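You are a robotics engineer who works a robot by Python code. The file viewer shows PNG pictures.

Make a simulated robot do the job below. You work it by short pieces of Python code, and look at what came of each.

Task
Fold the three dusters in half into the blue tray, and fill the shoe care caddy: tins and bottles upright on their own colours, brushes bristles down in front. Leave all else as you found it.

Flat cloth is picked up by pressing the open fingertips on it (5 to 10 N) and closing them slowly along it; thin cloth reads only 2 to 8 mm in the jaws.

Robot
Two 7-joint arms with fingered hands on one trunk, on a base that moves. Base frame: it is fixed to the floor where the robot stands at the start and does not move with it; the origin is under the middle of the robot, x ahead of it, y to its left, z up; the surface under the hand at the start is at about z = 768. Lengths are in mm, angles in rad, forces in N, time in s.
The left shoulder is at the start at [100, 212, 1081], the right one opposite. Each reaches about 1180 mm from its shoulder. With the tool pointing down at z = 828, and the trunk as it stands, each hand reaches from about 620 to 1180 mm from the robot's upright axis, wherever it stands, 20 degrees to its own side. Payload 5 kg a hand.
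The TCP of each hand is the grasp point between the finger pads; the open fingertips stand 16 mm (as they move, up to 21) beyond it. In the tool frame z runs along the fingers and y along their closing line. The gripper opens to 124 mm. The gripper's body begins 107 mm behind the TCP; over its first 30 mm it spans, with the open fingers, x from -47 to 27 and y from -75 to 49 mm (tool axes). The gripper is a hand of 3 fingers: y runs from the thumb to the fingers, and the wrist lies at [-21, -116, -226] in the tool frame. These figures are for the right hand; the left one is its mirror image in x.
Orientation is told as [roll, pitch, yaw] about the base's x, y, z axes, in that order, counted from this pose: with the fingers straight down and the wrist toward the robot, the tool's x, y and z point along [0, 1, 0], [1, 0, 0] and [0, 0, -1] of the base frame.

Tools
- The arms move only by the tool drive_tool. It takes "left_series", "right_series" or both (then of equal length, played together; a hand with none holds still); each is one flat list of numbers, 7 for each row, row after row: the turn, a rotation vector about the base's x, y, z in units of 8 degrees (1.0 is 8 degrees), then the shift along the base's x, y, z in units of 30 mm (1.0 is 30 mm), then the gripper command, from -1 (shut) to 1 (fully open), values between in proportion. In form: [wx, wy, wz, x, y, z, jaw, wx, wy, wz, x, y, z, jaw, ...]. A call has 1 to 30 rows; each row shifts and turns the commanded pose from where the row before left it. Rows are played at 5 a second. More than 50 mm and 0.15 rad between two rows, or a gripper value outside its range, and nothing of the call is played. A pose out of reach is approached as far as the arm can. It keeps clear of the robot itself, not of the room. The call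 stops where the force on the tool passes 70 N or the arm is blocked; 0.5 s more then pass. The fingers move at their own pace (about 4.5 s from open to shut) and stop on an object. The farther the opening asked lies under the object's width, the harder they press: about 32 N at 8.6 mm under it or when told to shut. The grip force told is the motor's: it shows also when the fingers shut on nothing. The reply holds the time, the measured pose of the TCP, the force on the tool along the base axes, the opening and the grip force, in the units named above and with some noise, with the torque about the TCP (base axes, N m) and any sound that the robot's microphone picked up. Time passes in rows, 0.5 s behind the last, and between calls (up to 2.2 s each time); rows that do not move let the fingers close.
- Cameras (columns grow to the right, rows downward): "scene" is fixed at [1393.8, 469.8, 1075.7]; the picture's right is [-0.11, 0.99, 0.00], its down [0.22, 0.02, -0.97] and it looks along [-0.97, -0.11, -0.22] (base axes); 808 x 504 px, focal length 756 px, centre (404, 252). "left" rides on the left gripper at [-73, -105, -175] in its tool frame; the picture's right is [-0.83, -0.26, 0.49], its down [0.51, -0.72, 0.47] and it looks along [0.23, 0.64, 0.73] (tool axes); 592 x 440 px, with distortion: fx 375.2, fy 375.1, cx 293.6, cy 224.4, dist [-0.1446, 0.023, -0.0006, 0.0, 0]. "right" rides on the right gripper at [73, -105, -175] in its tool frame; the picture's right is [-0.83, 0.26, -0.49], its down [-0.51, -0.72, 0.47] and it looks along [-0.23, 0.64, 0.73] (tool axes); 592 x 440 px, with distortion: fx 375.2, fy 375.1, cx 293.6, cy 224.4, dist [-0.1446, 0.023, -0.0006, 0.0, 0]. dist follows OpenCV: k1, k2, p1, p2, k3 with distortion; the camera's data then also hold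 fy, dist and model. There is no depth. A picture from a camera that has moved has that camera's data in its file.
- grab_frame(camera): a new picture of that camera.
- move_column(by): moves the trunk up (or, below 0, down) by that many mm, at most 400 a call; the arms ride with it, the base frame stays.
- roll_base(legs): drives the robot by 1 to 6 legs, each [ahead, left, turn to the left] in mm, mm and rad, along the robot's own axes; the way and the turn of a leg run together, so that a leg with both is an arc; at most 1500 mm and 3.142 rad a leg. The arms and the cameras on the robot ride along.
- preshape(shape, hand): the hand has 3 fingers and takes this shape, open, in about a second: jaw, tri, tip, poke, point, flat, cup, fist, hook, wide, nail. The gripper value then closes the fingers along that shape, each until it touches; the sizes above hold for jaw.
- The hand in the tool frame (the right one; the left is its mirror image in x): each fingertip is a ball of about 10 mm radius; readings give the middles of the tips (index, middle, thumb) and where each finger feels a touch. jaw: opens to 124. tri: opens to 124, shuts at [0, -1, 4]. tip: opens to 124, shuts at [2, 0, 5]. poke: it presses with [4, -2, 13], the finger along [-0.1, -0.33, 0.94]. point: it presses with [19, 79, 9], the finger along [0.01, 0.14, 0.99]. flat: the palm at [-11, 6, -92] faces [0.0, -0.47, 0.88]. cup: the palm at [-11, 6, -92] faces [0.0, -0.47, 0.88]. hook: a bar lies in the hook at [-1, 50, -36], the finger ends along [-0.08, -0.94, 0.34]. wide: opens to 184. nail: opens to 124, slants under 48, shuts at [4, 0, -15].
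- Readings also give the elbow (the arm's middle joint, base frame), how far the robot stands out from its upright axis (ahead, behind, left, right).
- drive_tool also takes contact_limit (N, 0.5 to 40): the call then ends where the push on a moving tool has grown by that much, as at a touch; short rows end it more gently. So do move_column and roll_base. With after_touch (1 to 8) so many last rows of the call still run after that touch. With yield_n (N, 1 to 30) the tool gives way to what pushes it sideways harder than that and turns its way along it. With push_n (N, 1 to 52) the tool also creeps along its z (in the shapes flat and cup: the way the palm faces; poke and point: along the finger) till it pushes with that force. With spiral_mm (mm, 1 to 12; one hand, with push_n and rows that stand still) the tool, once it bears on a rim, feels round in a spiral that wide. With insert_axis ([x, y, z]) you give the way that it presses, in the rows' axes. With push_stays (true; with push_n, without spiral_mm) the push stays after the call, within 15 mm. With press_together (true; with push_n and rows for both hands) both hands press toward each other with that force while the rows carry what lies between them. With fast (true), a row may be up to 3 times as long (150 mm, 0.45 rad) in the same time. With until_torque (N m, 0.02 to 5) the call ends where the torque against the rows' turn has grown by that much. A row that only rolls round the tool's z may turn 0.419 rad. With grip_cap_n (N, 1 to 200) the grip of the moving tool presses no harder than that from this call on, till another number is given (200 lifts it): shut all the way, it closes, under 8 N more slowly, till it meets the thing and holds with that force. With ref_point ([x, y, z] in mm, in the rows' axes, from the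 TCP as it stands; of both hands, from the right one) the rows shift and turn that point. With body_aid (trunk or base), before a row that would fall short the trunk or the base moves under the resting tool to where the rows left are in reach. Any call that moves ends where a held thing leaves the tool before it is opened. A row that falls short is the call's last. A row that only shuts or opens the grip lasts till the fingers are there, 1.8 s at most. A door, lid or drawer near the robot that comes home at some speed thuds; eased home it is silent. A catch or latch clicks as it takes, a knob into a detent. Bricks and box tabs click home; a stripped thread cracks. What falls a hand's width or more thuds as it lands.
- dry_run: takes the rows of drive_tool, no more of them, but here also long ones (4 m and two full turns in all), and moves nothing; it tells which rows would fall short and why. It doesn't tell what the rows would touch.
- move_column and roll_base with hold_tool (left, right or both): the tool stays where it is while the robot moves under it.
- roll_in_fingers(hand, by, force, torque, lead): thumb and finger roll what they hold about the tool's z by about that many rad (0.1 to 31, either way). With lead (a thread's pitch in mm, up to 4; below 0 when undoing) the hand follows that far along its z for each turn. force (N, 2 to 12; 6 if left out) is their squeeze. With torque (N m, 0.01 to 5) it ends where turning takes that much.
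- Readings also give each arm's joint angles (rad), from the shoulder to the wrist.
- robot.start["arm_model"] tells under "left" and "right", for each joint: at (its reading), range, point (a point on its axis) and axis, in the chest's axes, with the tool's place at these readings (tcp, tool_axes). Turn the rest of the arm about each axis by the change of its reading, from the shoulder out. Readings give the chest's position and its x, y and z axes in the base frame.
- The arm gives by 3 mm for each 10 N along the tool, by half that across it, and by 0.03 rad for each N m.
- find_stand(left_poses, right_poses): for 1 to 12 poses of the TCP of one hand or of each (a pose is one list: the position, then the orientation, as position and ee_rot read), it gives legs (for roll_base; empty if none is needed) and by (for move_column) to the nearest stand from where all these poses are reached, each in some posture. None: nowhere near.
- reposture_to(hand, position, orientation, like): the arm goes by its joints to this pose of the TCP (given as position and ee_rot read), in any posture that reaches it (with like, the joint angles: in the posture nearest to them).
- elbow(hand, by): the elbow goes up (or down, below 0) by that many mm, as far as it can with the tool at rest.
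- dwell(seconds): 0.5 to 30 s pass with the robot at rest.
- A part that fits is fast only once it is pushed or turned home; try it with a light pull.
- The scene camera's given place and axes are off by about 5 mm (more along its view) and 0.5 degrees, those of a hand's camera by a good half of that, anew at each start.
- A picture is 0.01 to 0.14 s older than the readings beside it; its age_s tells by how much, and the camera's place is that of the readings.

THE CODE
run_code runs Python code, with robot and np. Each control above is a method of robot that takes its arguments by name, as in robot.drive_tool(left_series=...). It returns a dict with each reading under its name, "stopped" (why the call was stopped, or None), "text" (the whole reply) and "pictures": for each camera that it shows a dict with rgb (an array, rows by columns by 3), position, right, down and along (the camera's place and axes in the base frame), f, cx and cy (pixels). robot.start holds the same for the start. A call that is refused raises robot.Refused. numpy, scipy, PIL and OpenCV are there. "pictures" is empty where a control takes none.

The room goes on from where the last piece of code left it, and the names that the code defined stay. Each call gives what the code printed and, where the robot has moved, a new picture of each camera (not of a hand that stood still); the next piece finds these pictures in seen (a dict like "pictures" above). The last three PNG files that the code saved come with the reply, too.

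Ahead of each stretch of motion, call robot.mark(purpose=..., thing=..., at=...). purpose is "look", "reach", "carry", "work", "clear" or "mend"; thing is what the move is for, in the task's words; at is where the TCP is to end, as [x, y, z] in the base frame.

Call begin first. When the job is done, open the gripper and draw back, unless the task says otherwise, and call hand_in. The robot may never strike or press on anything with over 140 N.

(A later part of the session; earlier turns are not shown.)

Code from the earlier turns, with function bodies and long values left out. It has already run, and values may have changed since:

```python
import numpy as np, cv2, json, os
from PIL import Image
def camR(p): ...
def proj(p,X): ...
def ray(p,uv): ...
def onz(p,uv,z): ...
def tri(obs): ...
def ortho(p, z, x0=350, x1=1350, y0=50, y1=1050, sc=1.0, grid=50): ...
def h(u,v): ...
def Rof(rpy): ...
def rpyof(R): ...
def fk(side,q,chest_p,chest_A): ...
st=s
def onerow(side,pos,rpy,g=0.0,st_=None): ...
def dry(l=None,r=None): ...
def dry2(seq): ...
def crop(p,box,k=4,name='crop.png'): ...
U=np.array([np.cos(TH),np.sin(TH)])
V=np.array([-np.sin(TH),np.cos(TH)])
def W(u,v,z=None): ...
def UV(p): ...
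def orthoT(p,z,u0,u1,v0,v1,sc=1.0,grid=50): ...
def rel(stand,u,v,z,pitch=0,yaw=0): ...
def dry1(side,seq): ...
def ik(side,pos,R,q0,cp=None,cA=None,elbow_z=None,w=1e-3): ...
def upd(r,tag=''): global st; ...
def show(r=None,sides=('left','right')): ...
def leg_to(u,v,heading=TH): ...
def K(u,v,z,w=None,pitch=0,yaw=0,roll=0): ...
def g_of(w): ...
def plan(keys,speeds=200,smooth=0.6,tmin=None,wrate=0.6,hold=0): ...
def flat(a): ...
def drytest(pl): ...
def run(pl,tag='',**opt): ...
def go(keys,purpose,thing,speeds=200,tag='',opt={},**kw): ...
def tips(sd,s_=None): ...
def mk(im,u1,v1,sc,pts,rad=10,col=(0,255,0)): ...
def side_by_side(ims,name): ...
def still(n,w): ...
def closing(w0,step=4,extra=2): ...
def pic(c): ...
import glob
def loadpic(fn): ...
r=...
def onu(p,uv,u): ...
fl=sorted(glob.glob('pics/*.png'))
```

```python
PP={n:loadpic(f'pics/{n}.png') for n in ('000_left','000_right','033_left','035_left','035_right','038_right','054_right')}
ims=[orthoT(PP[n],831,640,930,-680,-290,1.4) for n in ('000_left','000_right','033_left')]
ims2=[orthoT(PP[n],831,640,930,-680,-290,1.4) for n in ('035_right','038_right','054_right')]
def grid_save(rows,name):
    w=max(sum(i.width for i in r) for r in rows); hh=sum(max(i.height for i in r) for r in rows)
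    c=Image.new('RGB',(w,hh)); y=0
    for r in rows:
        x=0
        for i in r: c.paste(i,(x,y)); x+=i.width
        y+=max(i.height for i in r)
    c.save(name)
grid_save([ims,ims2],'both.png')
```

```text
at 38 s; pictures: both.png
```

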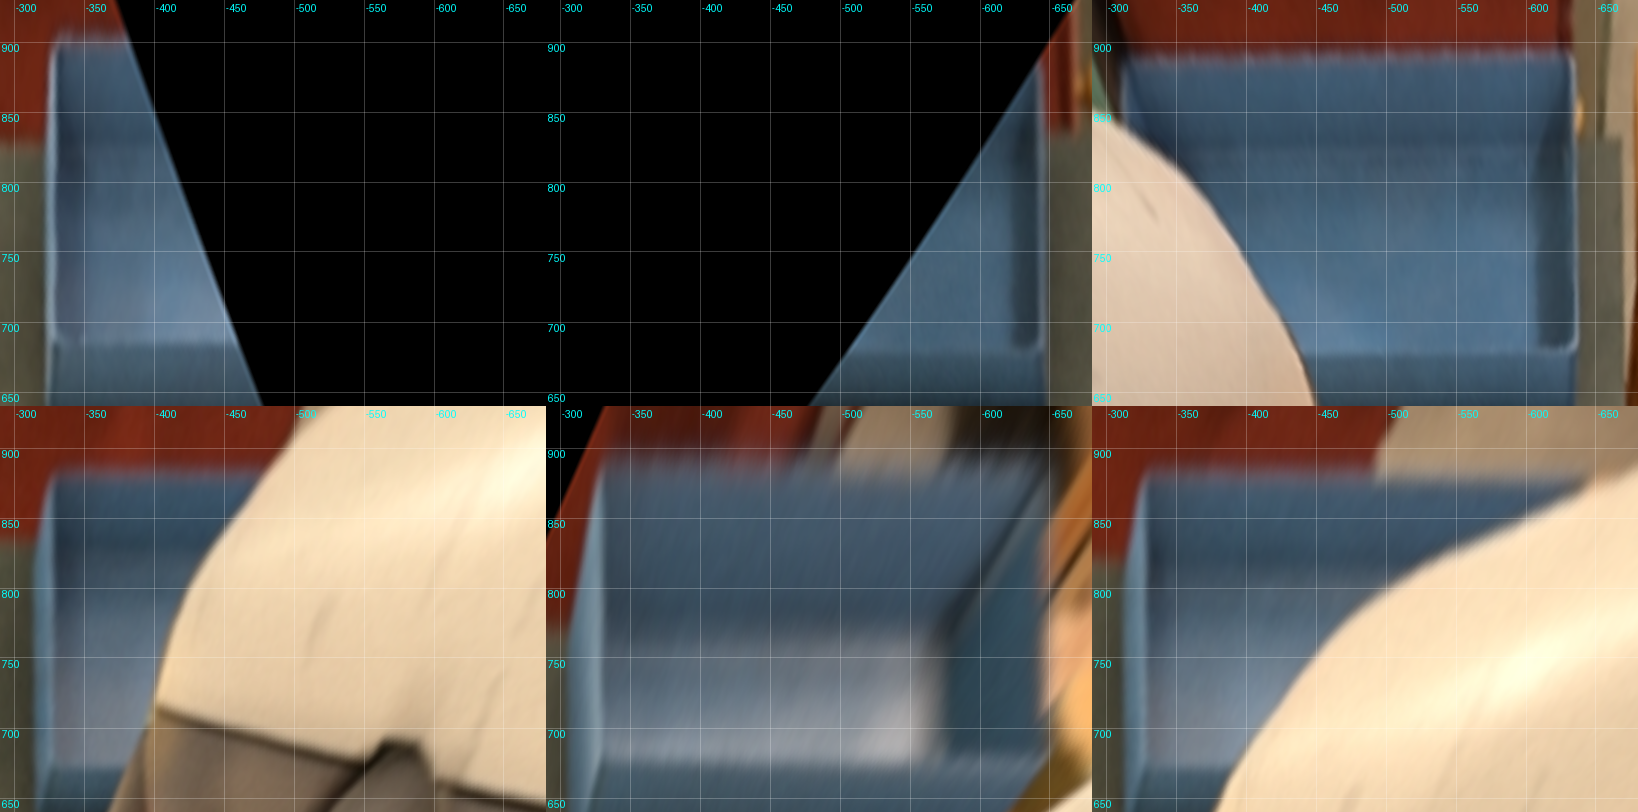

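```python
def K2(u,vc,z,w=None,pitch=0,sp=197,du=0,dz=0):
    return K(u+du/2,vc+sp/2,z+dz/2,w,pitch),K(u-du/2,vc-sp/2,z-dz/2,w,pitch)
def both(*ks): return {'left':[k[0] for k in ks],'right':[k[1] for k in ks]}
r=go(both(K2(310,-165,1000,0,-.1),K2(610,-384,1000,0,-.42)),'carry','orange duster',speeds=170,smooth=0.8)
show(r)
```

```text
t 44.2 stopped None base [36.2, 445.9, 0.09] chest [118.2, 450.9, 1092.3]
  left uvz [ 609.7 -285.8] 999.2 rpy [-0.003 -0.424  0.008] F [0.0, 0.2, 0.0] w 2.4 grip 32.1
     q [2.176, 0.38, -1.332, 1.173, 0.649, -1.028, 0.941] elbow uvz [77. 13.] 1074.9 tips [[-11.1, 13.2, 4.7], [15.5, 7.8, 2.7], [-3.6, -4.5, 1.8]]
  right uvz [ 610.2 -483.2] 999.9 rpy [ 0.002 -0.416  0.002] F [-0.2, 0.4, 0.2] w 1.1 grip 31.9
     q [2.241, 0.51, -1.449, 1.204, 0.78, -0.93, 0.909] elbow uvz [  55. -759.] 1099.0 tips [[13.9, 6.8, 3.0], [-16.5, 7.7, 3.3], [-0.1, -2.9, 0.6]]
at 44 s; pictures: scene, right, left
```

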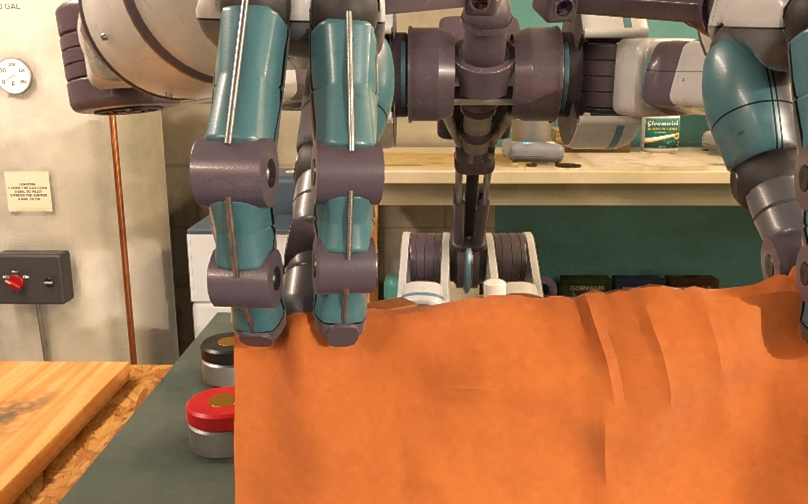

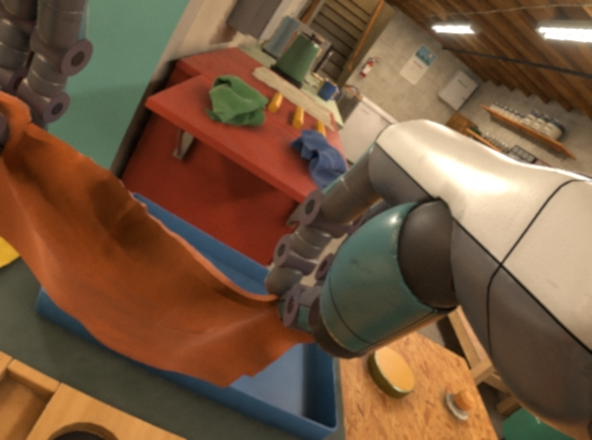

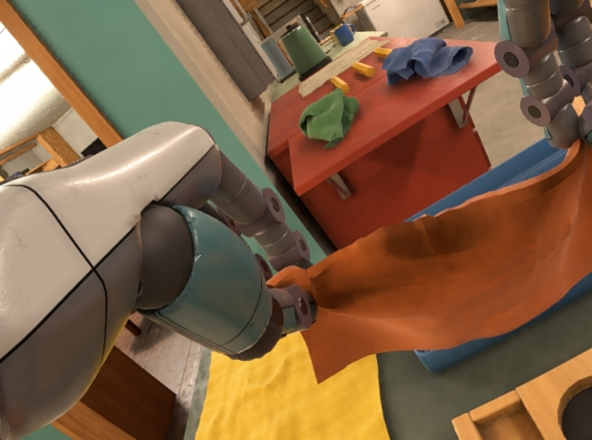

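```python
lg=leg_to(-320,-440); print(lg)
robot.mark(purpose='carry',thing='orange duster',at=flat(W(768,-383,1000)))
r=upd(robot.roll_base(legs=[lg])); show(r); print(UV(st['robot x, y, heading'][:2]), st['stands out'])
```

```text
[158.51807912370307, -97.5224124825663, 0.0]
t 46.3 stopped None base [201.6, 360.4, 0.091] chest [282.1, 369.3, 1092.2]
  left uvz [ 766.2 -382.1] 1000.2 rpy [-0.003 -0.424  0.008] F [0.1, 0.1, 0.2] w 2.2 grip 31.9
     q [2.176, 0.38, -1.332, 1.171, 0.649, -1.028, 0.939] elbow uvz [233. -84.] 1075.0 tips [[-11.1, 13.2, 4.7], [15.5, 7.8, 2.7], [-3.6, -4.5, 1.8]]
  right uvz [ 766.  -579.2] 1000.7 rpy [ 0.002 -0.417  0.002] F [-0.3, 0.5, 0.3] w 1.1 grip 31.7
     q [2.239, 0.51, -1.449, 1.206, 0.78, -0.93, 0.911] elbow uvz [ 211. -856.] 1098.9 tips [[13.9, 6.8, 3.0], [-16.5, 7.7, 3.3], [-0.1, -2.9, 0.6]]
[-321.47211304 -442.49745823] [1130.0, 300.0, 450.0, 500.0]
at 46 s; pictures: scene, right, left
```

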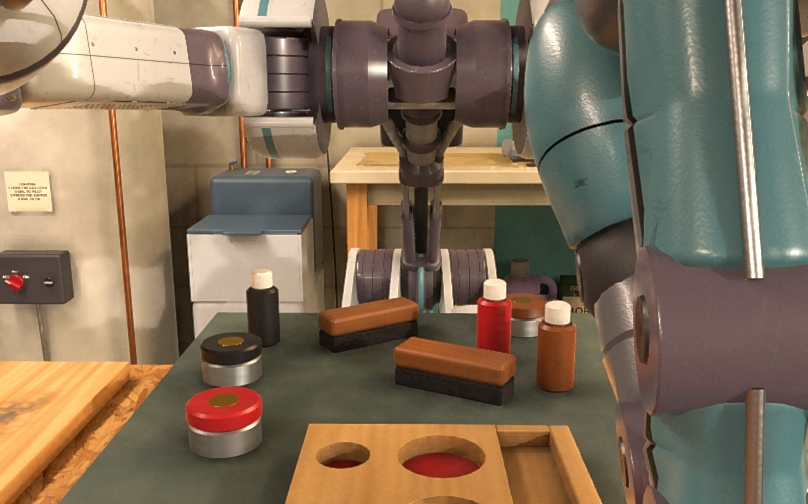

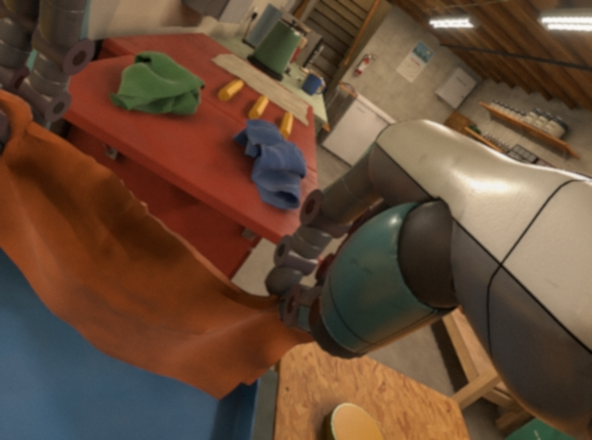

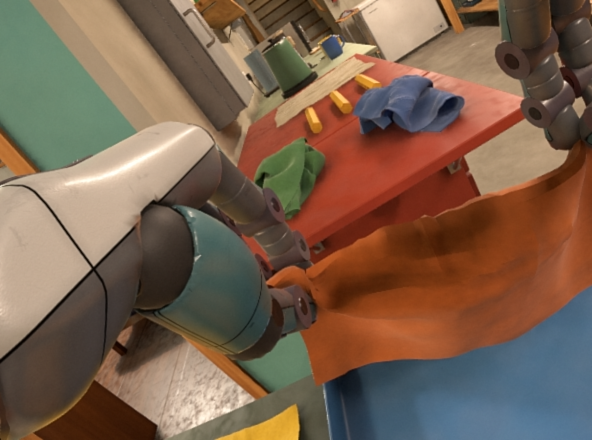

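```python
def onv(p,uv,v):
    d=ray(p,uv)[0]; c=p['position']; n=np.r_[V,0]; t=(v-UV(c)[1])/(d@n); X=c+d*t
    return np.r_[UV(X),X[2]].round(1)
def onzT(p,uv,z): return UV(onz(p,uv,z)).round(1)
for z in (850,856,862): print('R corner',z,onzT(seen['right'],(220,398),z),onzT(seen['right'],(243,383),z))
for z in (880,890,900,910): print('L corner',z,onzT(seen['left'],(318,384),z))
side_by_side([orthoT(seen[c],831,700,930,-680,-290,2) for c in ('left','right')],'both.png')
side_by_side([crop(seen['left'],(230,140,592,440),2,'t.png'),crop(seen['right'],(0,140,362,440),2,'t.png')],'c2.png'); os.remove('t.png')
```

```text
R corner 850 [ 799.6 -601.1] [ 825.  -619.6]
R corner 856 [ 795.2 -599. ] [ 819.9 -617.1]
R corner 862 [ 790.7 -596.9] [ 814.9 -614.6]
L corner 880 [ 811.3 -331.3]
L corner 890 [ 802.4 -336.6]
L corner 900 [ 793.4 -341.9]
L corner 910 [ 784.5 -347.1]
at 46 s; pictures: both.png, c2.png
```

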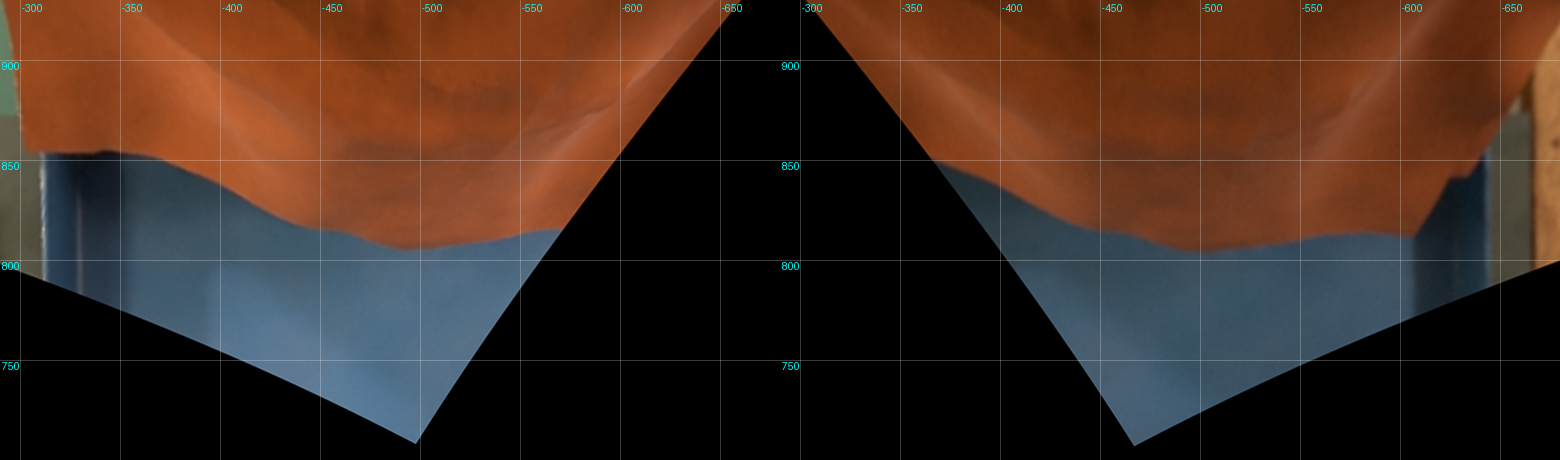

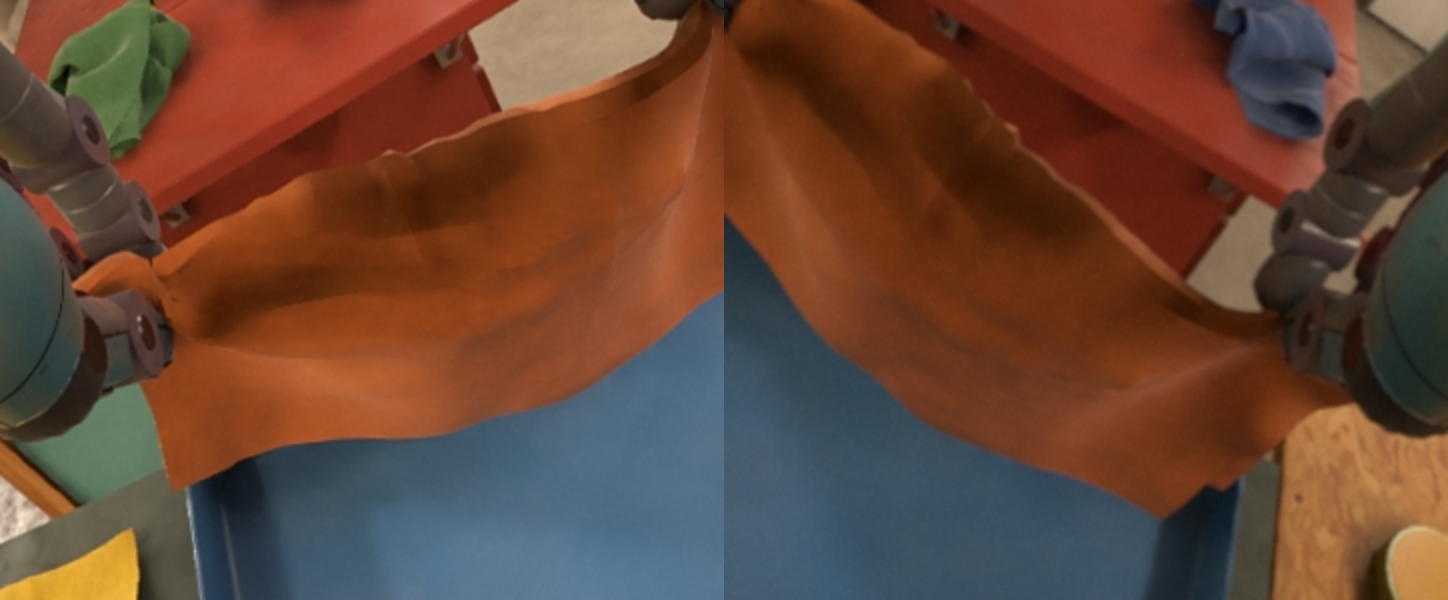

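```python
keys={'left':[K(824,-383,950,0,-.42),K(824,-383,928,0,-.42),K(783,-383,880,0,-.36),K(742,-383,833,0,-.27)],
      'right':[K(826,-579,965,0,-.42),K(822,-579,945,0,-.42),K(770,-579,886,0,-.36),K(723,-579,834,0,-.27)]}
r=go(keys,'carry','orange duster',speeds=[80,50,70,60],smooth=0.6)
show(r)
```

```text
t 51.7 stopped None base [201.8, 360.4, 0.091] chest [282.7, 368.8, 1092.8]
  left uvz [ 742.8 -382.9] 833.1 rpy [-0.005 -0.267  0.006] F [0.2, 0.1, 0.2] w 2.2 grip 32.0
     q [2.019, 0.382, -1.363, 1.164, 0.654, -1.0, 0.958] elbow uvz [226. -84.] 1003.1 tips [[-11.1, 13.2, 4.7], [15.5, 7.8, 2.7], [-2.5, -6.3, 1.9]]
  right uvz [ 723.7 -579.2] 833.7 rpy [-0.004 -0.27   0.002] F [-0.1, 0.5, 0.2] w 0.8 grip 32.0
     q [2.077, 0.546, -1.482, 1.286, 0.733, -0.934, 0.984] elbow uvz [ 201. -871.] 1029.1 tips [[13.9, 6.8, 3.0], [-15.5, 9.5, 3.6], [-0.7, -1.9, 1.1]]
at 52 s; pictures: scene, right, left
```

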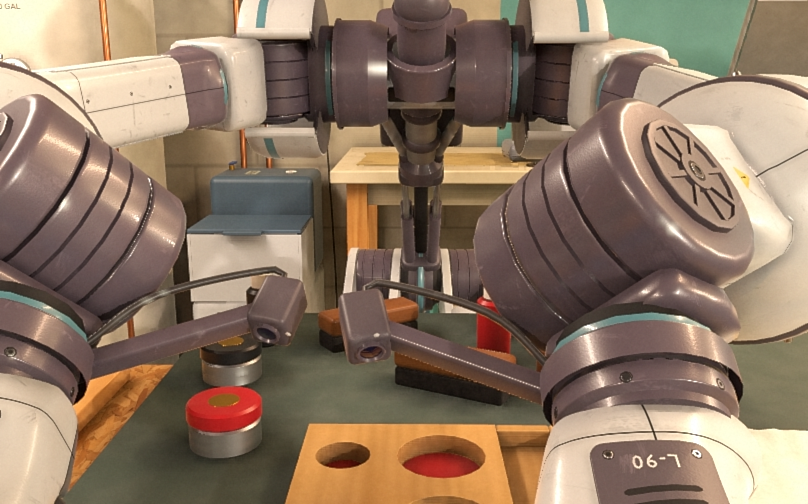

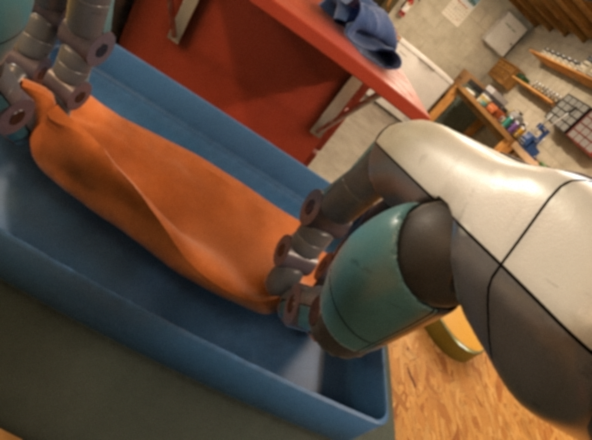

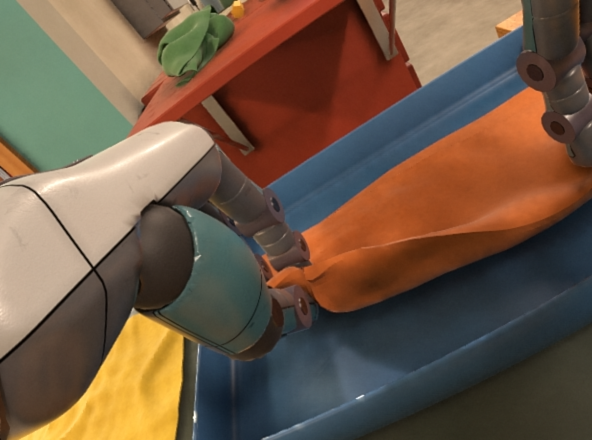

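```python
side_by_side([orthoT(seen[c],809,650,930,-680,-290,2) for c in ('left','right')],'both.png')
side_by_side([crop(seen['left'],(230,60,592,400),2,'t.png'),crop(seen['right'],(0,40,362,380),2,'t.png')],'c2.png'); os.remove('t.png')
```

```text
at 52 s; pictures: both.png, c2.png
```

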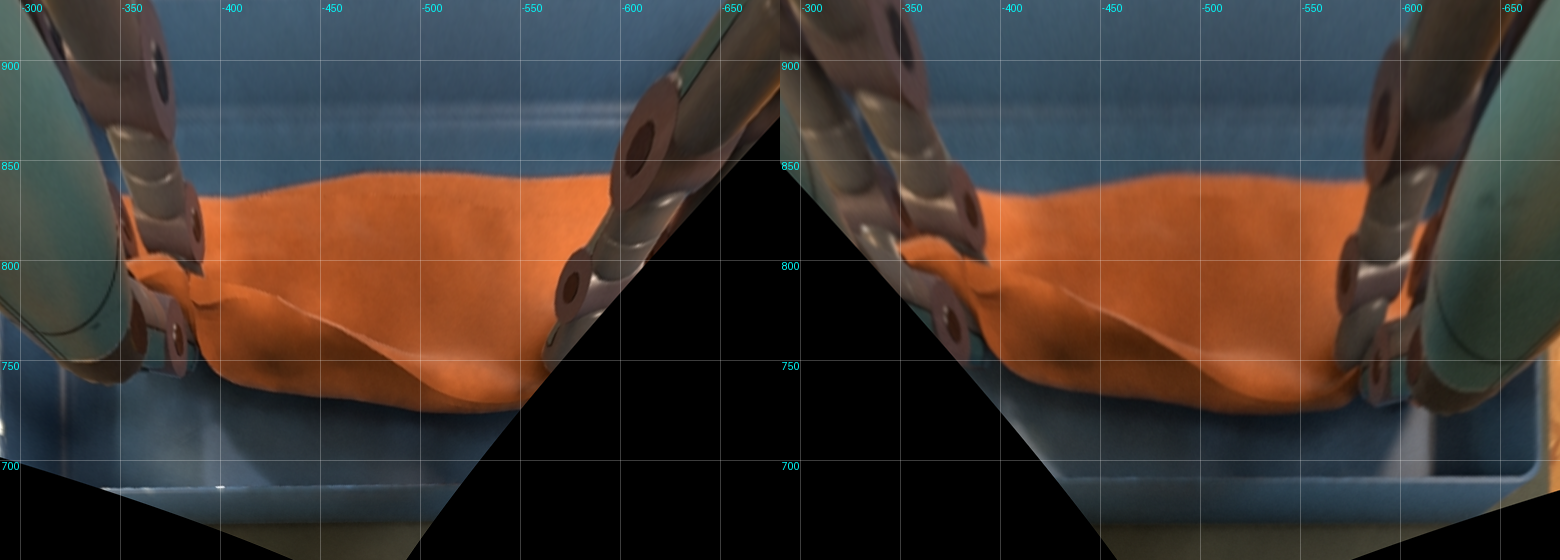

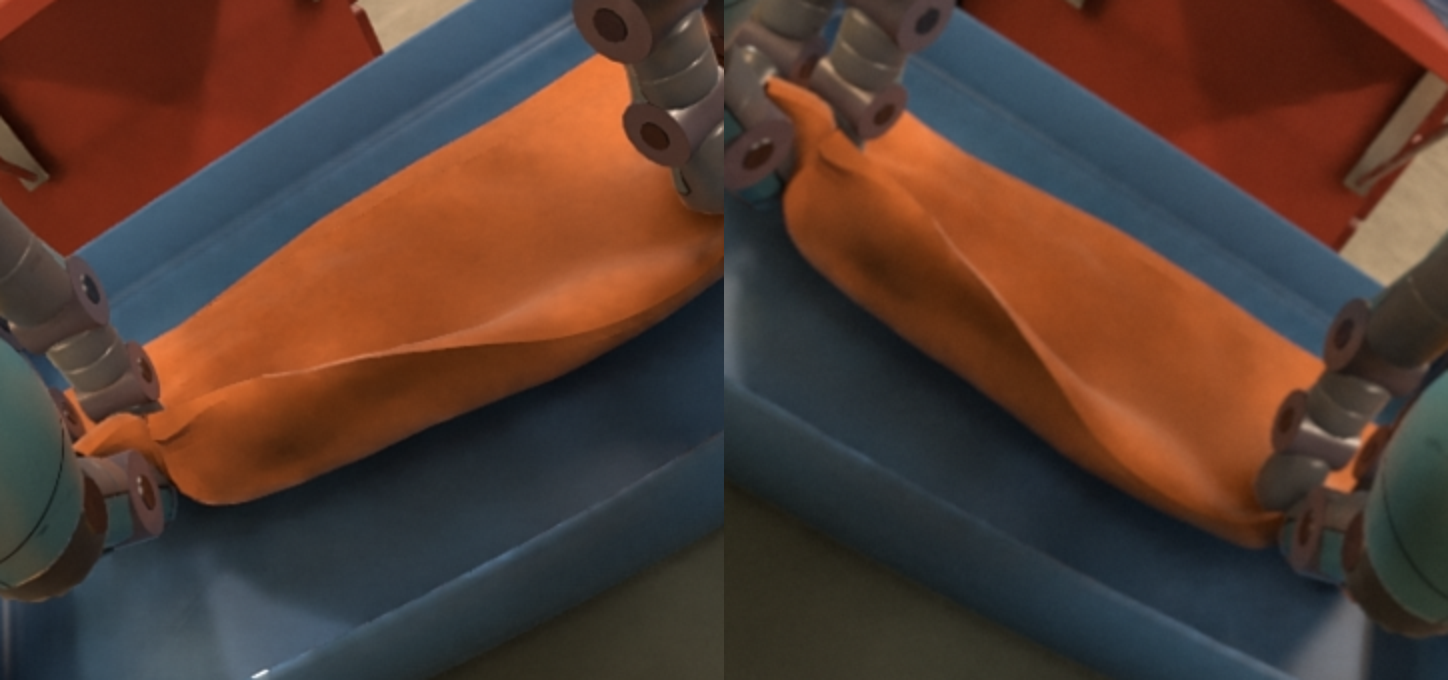

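```python
keys={'left':[K(731,-383,835,26,-.27),K(713,-383,847,26,-.27),K(700,-380,880,26,-.22),K(690,-372,935,40,-.1)],
      'right':[K(721,-579,835,22,-.27),K(713,-579,849,22,-.27),K(700,-582,882,22,-.22),K(690,-590,935,40,-.1)]}
r=go(keys,'clear','orange duster',speeds=[30,35,70,110],tmin=[1.3,.5,.3,.3],smooth=0.5)
show(r)
```

```text
t 56.4 stopped None base [201.8, 360.4, 0.091] chest [283.0, 368.9, 1092.3]
  left uvz [ 690.  -372.3] 934.4 rpy [ 0.    -0.105 -0.004] F [-0.1, 0.1, 0.0] w 40.0 grip 0.0
     q [2.145, 0.428, -1.312, 1.255, 0.901, -1.248, 0.834] elbow uvz [225. -62.] 1061.9 tips [[-9.1, 30.2, 4.9], [15.6, 30.0, 5.4], [-0.3, -31.2, 2.8]]
  right uvz [ 689.6 -589.9] 934.8 rpy [ 0.005 -0.103  0.001] F [0.0, 0.3, 0.0] w 37.8 grip 0.1
     q [2.215, 0.562, -1.436, 1.29, 1.026, -1.15, 0.806] elbow uvz [ 201. -877.] 1089.1 tips [[7.8, 29.3, 4.9], [-15.5, 29.9, 4.8], [-0.4, -30.5, 4.8]]
at 56 s; pictures: scene, right, left
```

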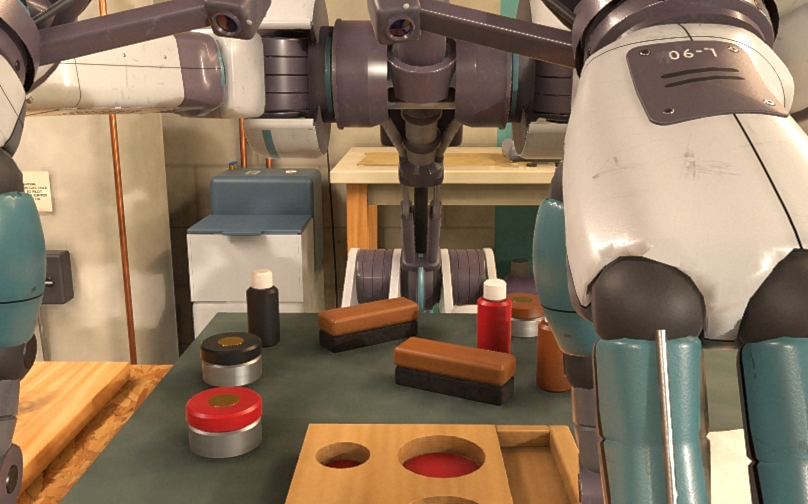

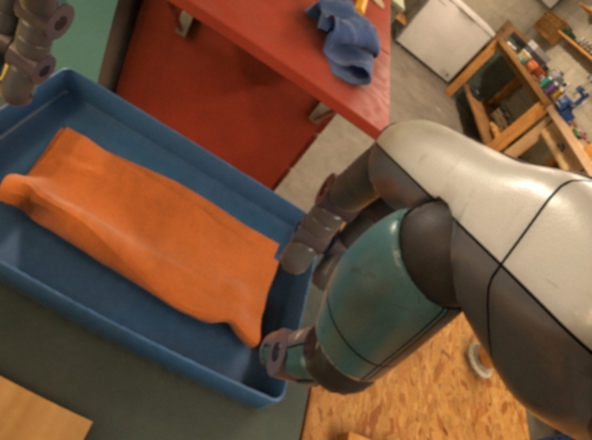

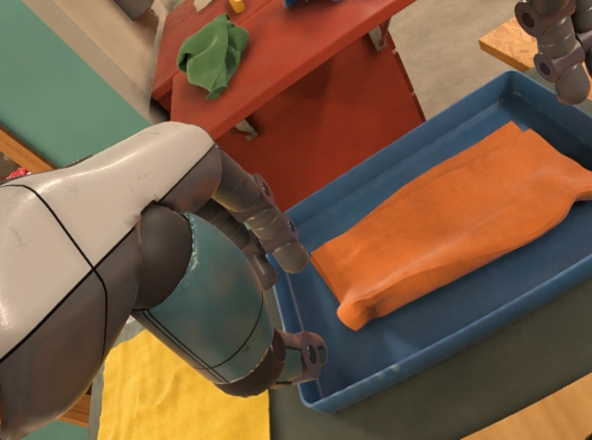

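```python
def enh(im,lo=40,hi=230):
    a=np.array(im).astype(float); g=a[...,0]
    return Image.fromarray(np.clip((a-lo)/(hi-lo)*255,0,255).astype(np.uint8))
ims=[orthoT(seen[c],809,660,900,-660,-300,3.5,grid=50) for c in ('left','right')]
grid_save([[ims[0]],[ims[1]]],'both.png')
crop(seen['left'],(290,100,592,350),4,'c2.png')
```

```text
at 56 s; pictures: both.png, c2.png
```

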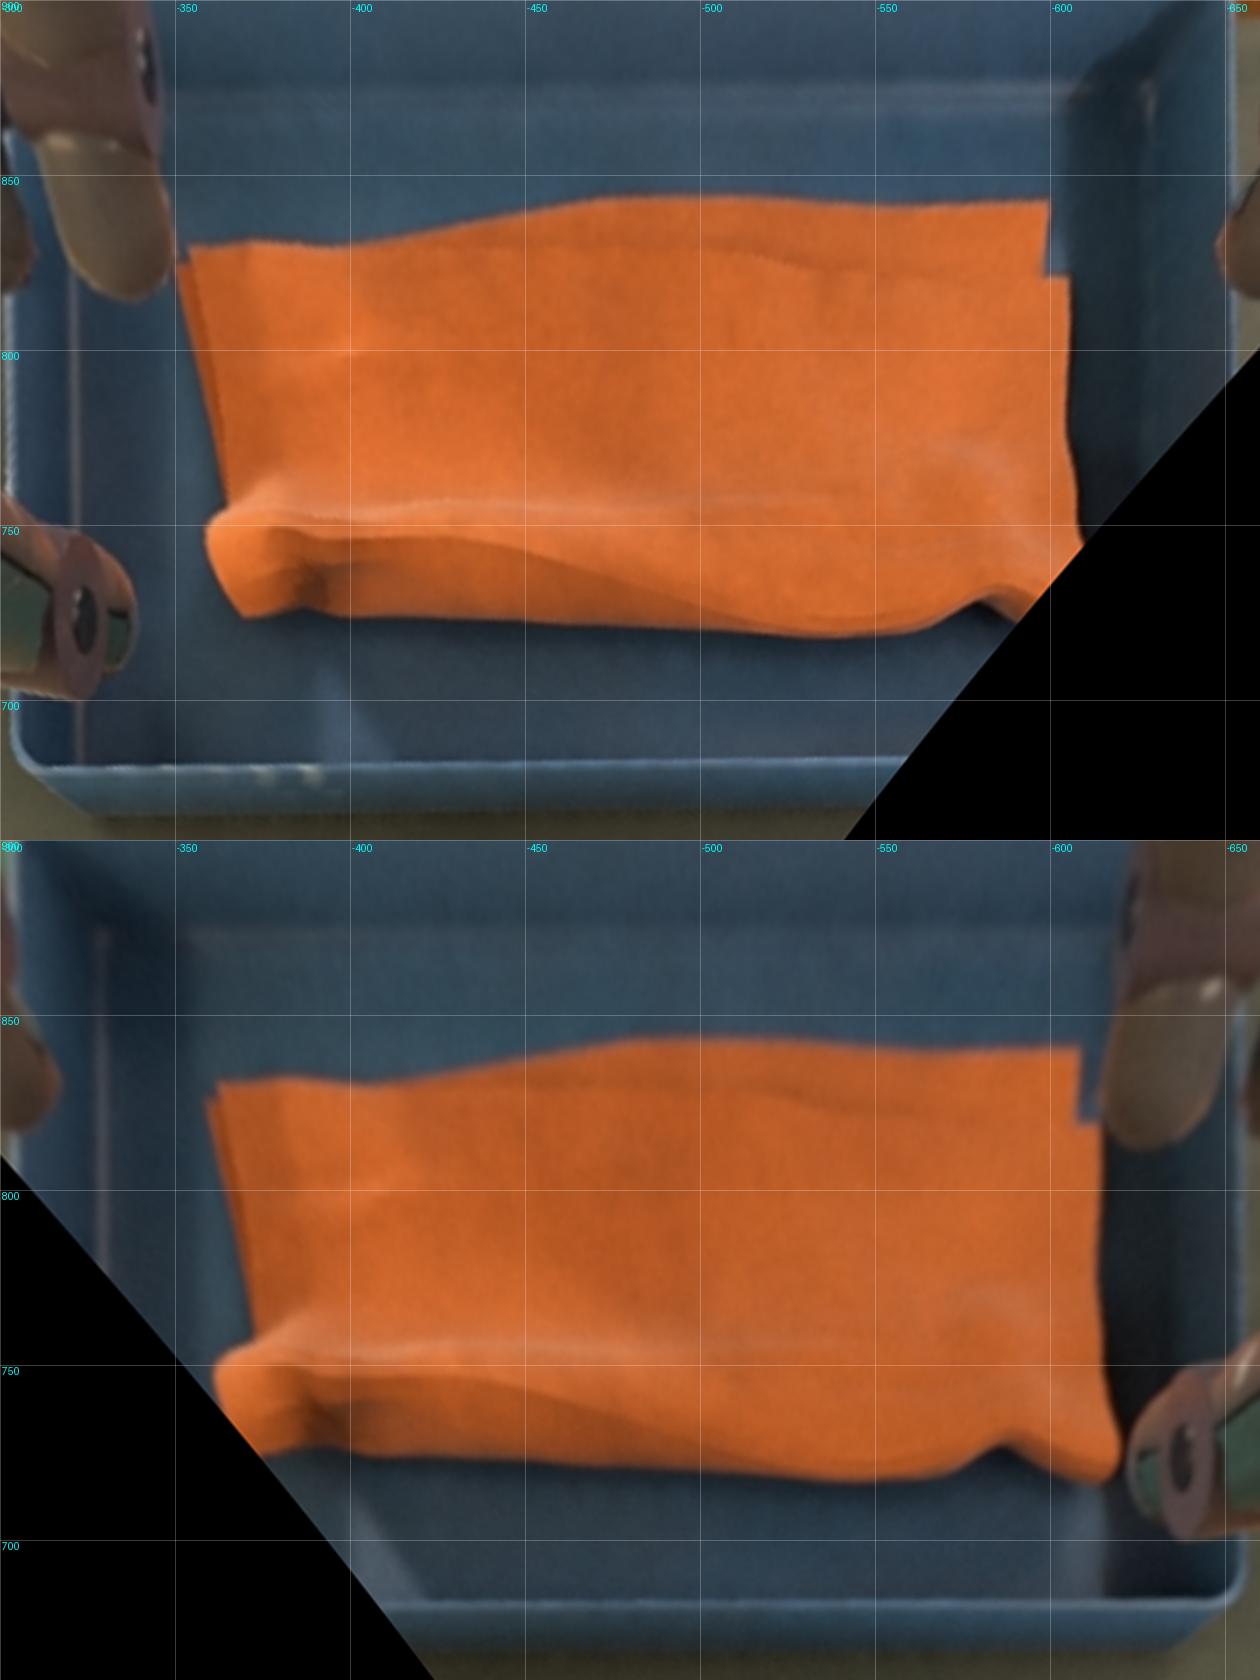

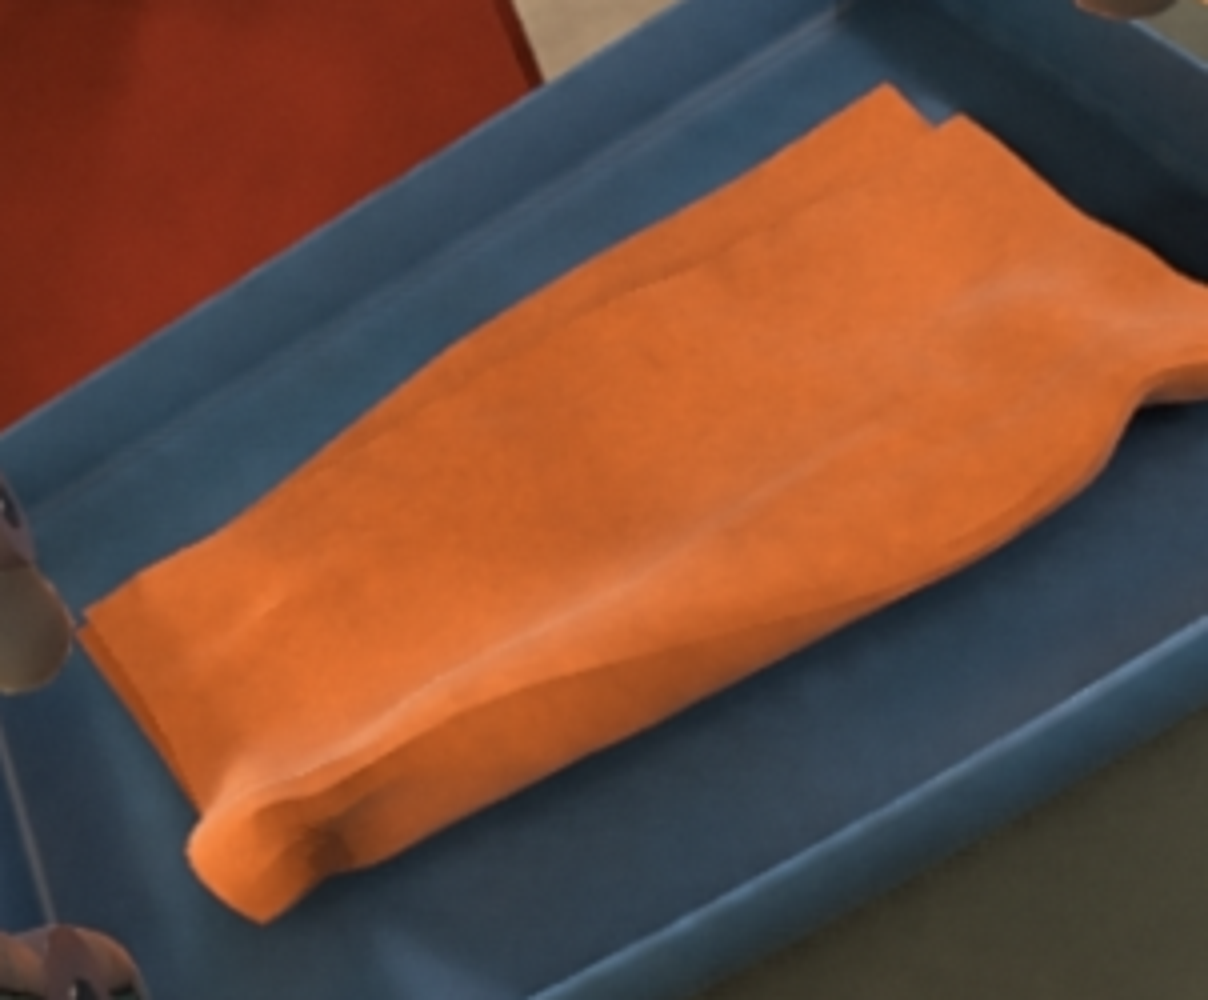

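```python
keys={'left':[K(756,-384,875,6,-.15),K(754,-386,847,6,-.15),K(737,-386,837,6,-.15),K(725,-386,827,6,-.15),K(722,-386,828,6,-.15),K(712,-382,870,6,-.13),K(680,-365,935,60,-.08)]}
r=go(keys,'work','orange duster',speeds=[100,60,35,30,20,80,120],smooth=0.4)
show(r,['left'])
```

```text
t 61.1 stopped None base [201.8, 360.4, 0.091] chest [283.2, 369.2, 1092.3]
  left uvz [ 679.9 -364.9] 934.9 rpy [-0.002 -0.08  -0.005] F [-0.2, 0.1, 0.0] w 56.4 grip 0.0
     q [2.152, 0.449, -1.316, 1.279, 0.93, -1.269, 0.834] elbow uvz [222. -53.] 1064.9 tips [[-9.7, 38.6, 4.5], [16.6, 38.4, 5.6], [1.6, -39.5, 3.5]]
at 61 s; pictures: scene, left
```

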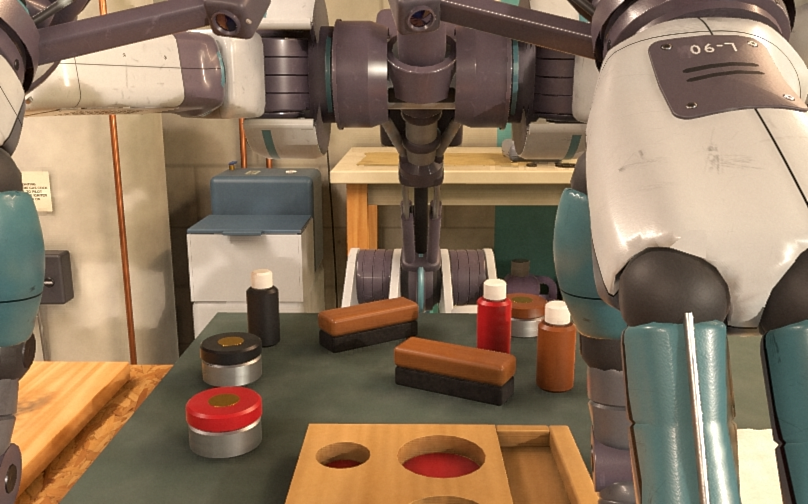

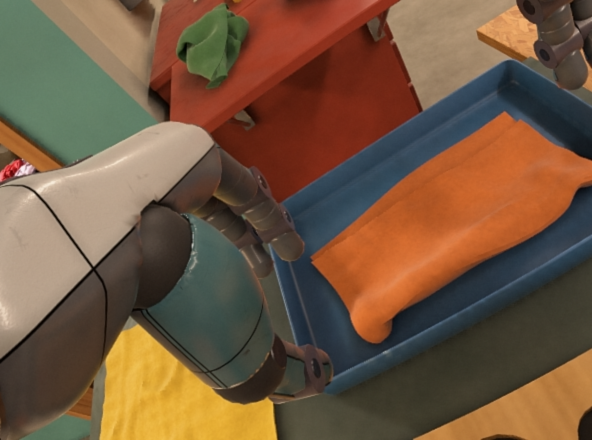

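```python
Pr=pic('right')
ims=[orthoT(p,809,660,900,-660,-300,3,grid=50) for p in (seen['left'],Pr)]
grid_save([[ims[0]],[ims[1]]],'both.png')
```

```text
at 61 s; pictures: both.png
```

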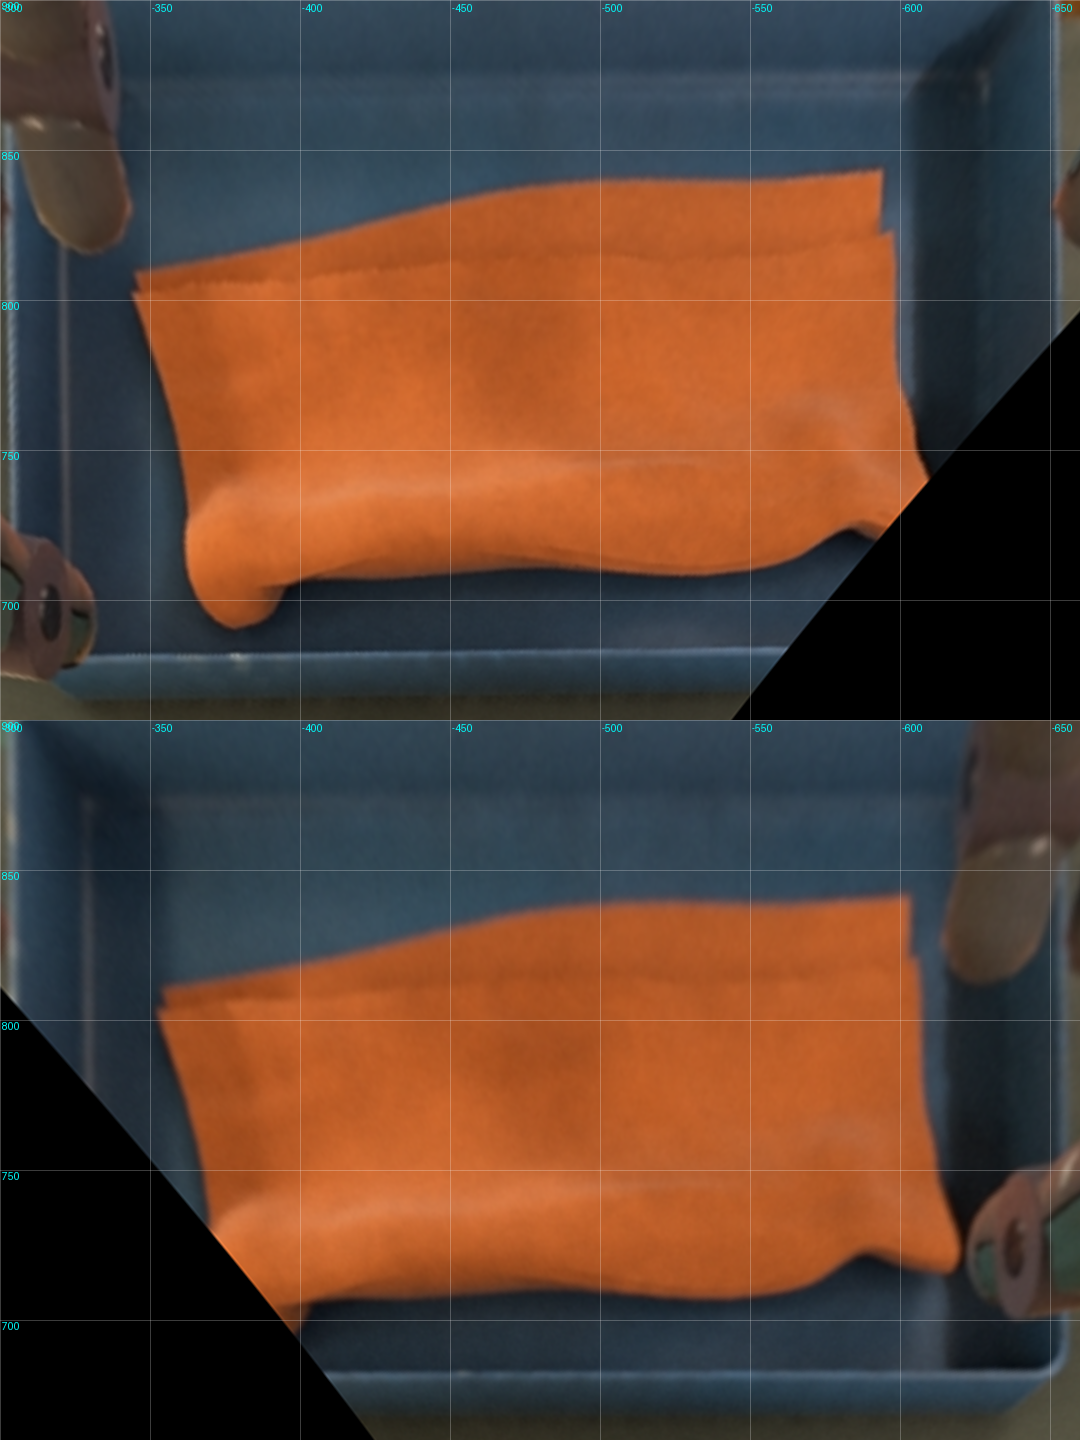

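```python
keys={'left':[K(500,-100,925,66),K(451,-51,870,66),K(451,-51,830,66)],'right':[K(496,-306,925,66),K(445,-253,870,66),K(445,-253,830,66)]}
r=go(keys,'reach','white duster',speeds=[200,160,70],smooth=0.6)
show(r)
```

```text
t 65.0 stopped None base [201.7, 360.4, 0.091] chest [282.8, 369.2, 1092.7]
  left uvz [451.  -50.7] 830.2 rpy [0.003 0.    0.004] F [0.0, 0.0, 0.2] w 65.6 grip 0.0
     q [1.904, 1.227, -1.257, 1.901, 1.061, -1.131, 0.742] elbow uvz [-36. 209.] 1033.0 tips [[-8.8, 41.8, 4.6], [16.1, 41.4, 5.1], [0.2, -44.4, 4.1]]
  right uvz [ 444.9 -253. ] 830.3 rpy [ 0.     0.001 -0.006] F [-0.1, -0.1, 0.3] w 63.7 grip 0.1
     q [2.15, 0.194, -1.557, 1.67, 0.874, -1.524, 1.494] elbow uvz [ 252. -709.] 1054.0 tips [[8.1, 42.6, 5.2], [-15.8, 42.7, 5.1], [0.6, -42.4, 3.6]]
at 65 s; pictures: scene, right, left
```

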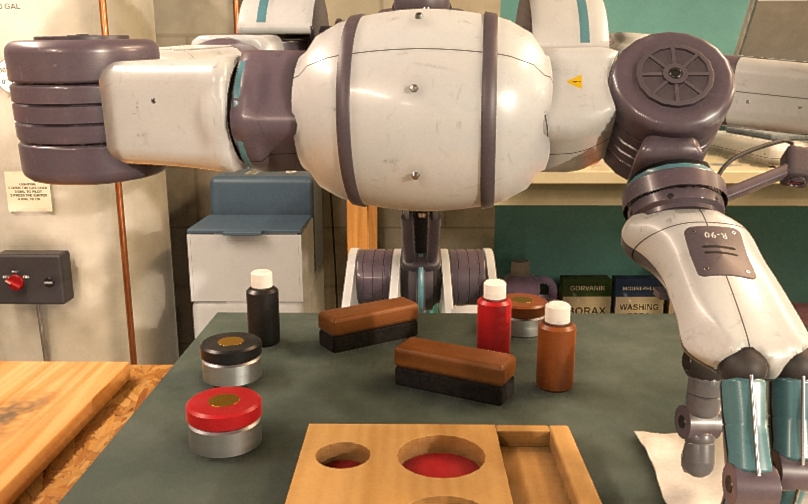

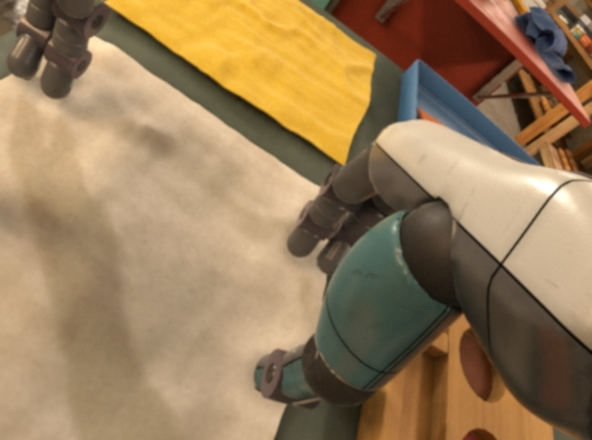

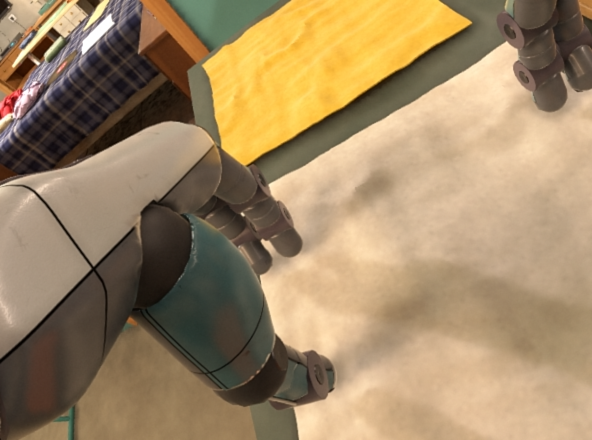

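```python
tp=np.r_[UV(tips('left')),UV(tips('right'))]
side_by_side([mk(orthoT(seen[c],804,300,700,-330,20,2.2),700,20,2.2,tp) for c in ('left','right')],'both.png')
```

```text
at 65 s; pictures: both.png
```

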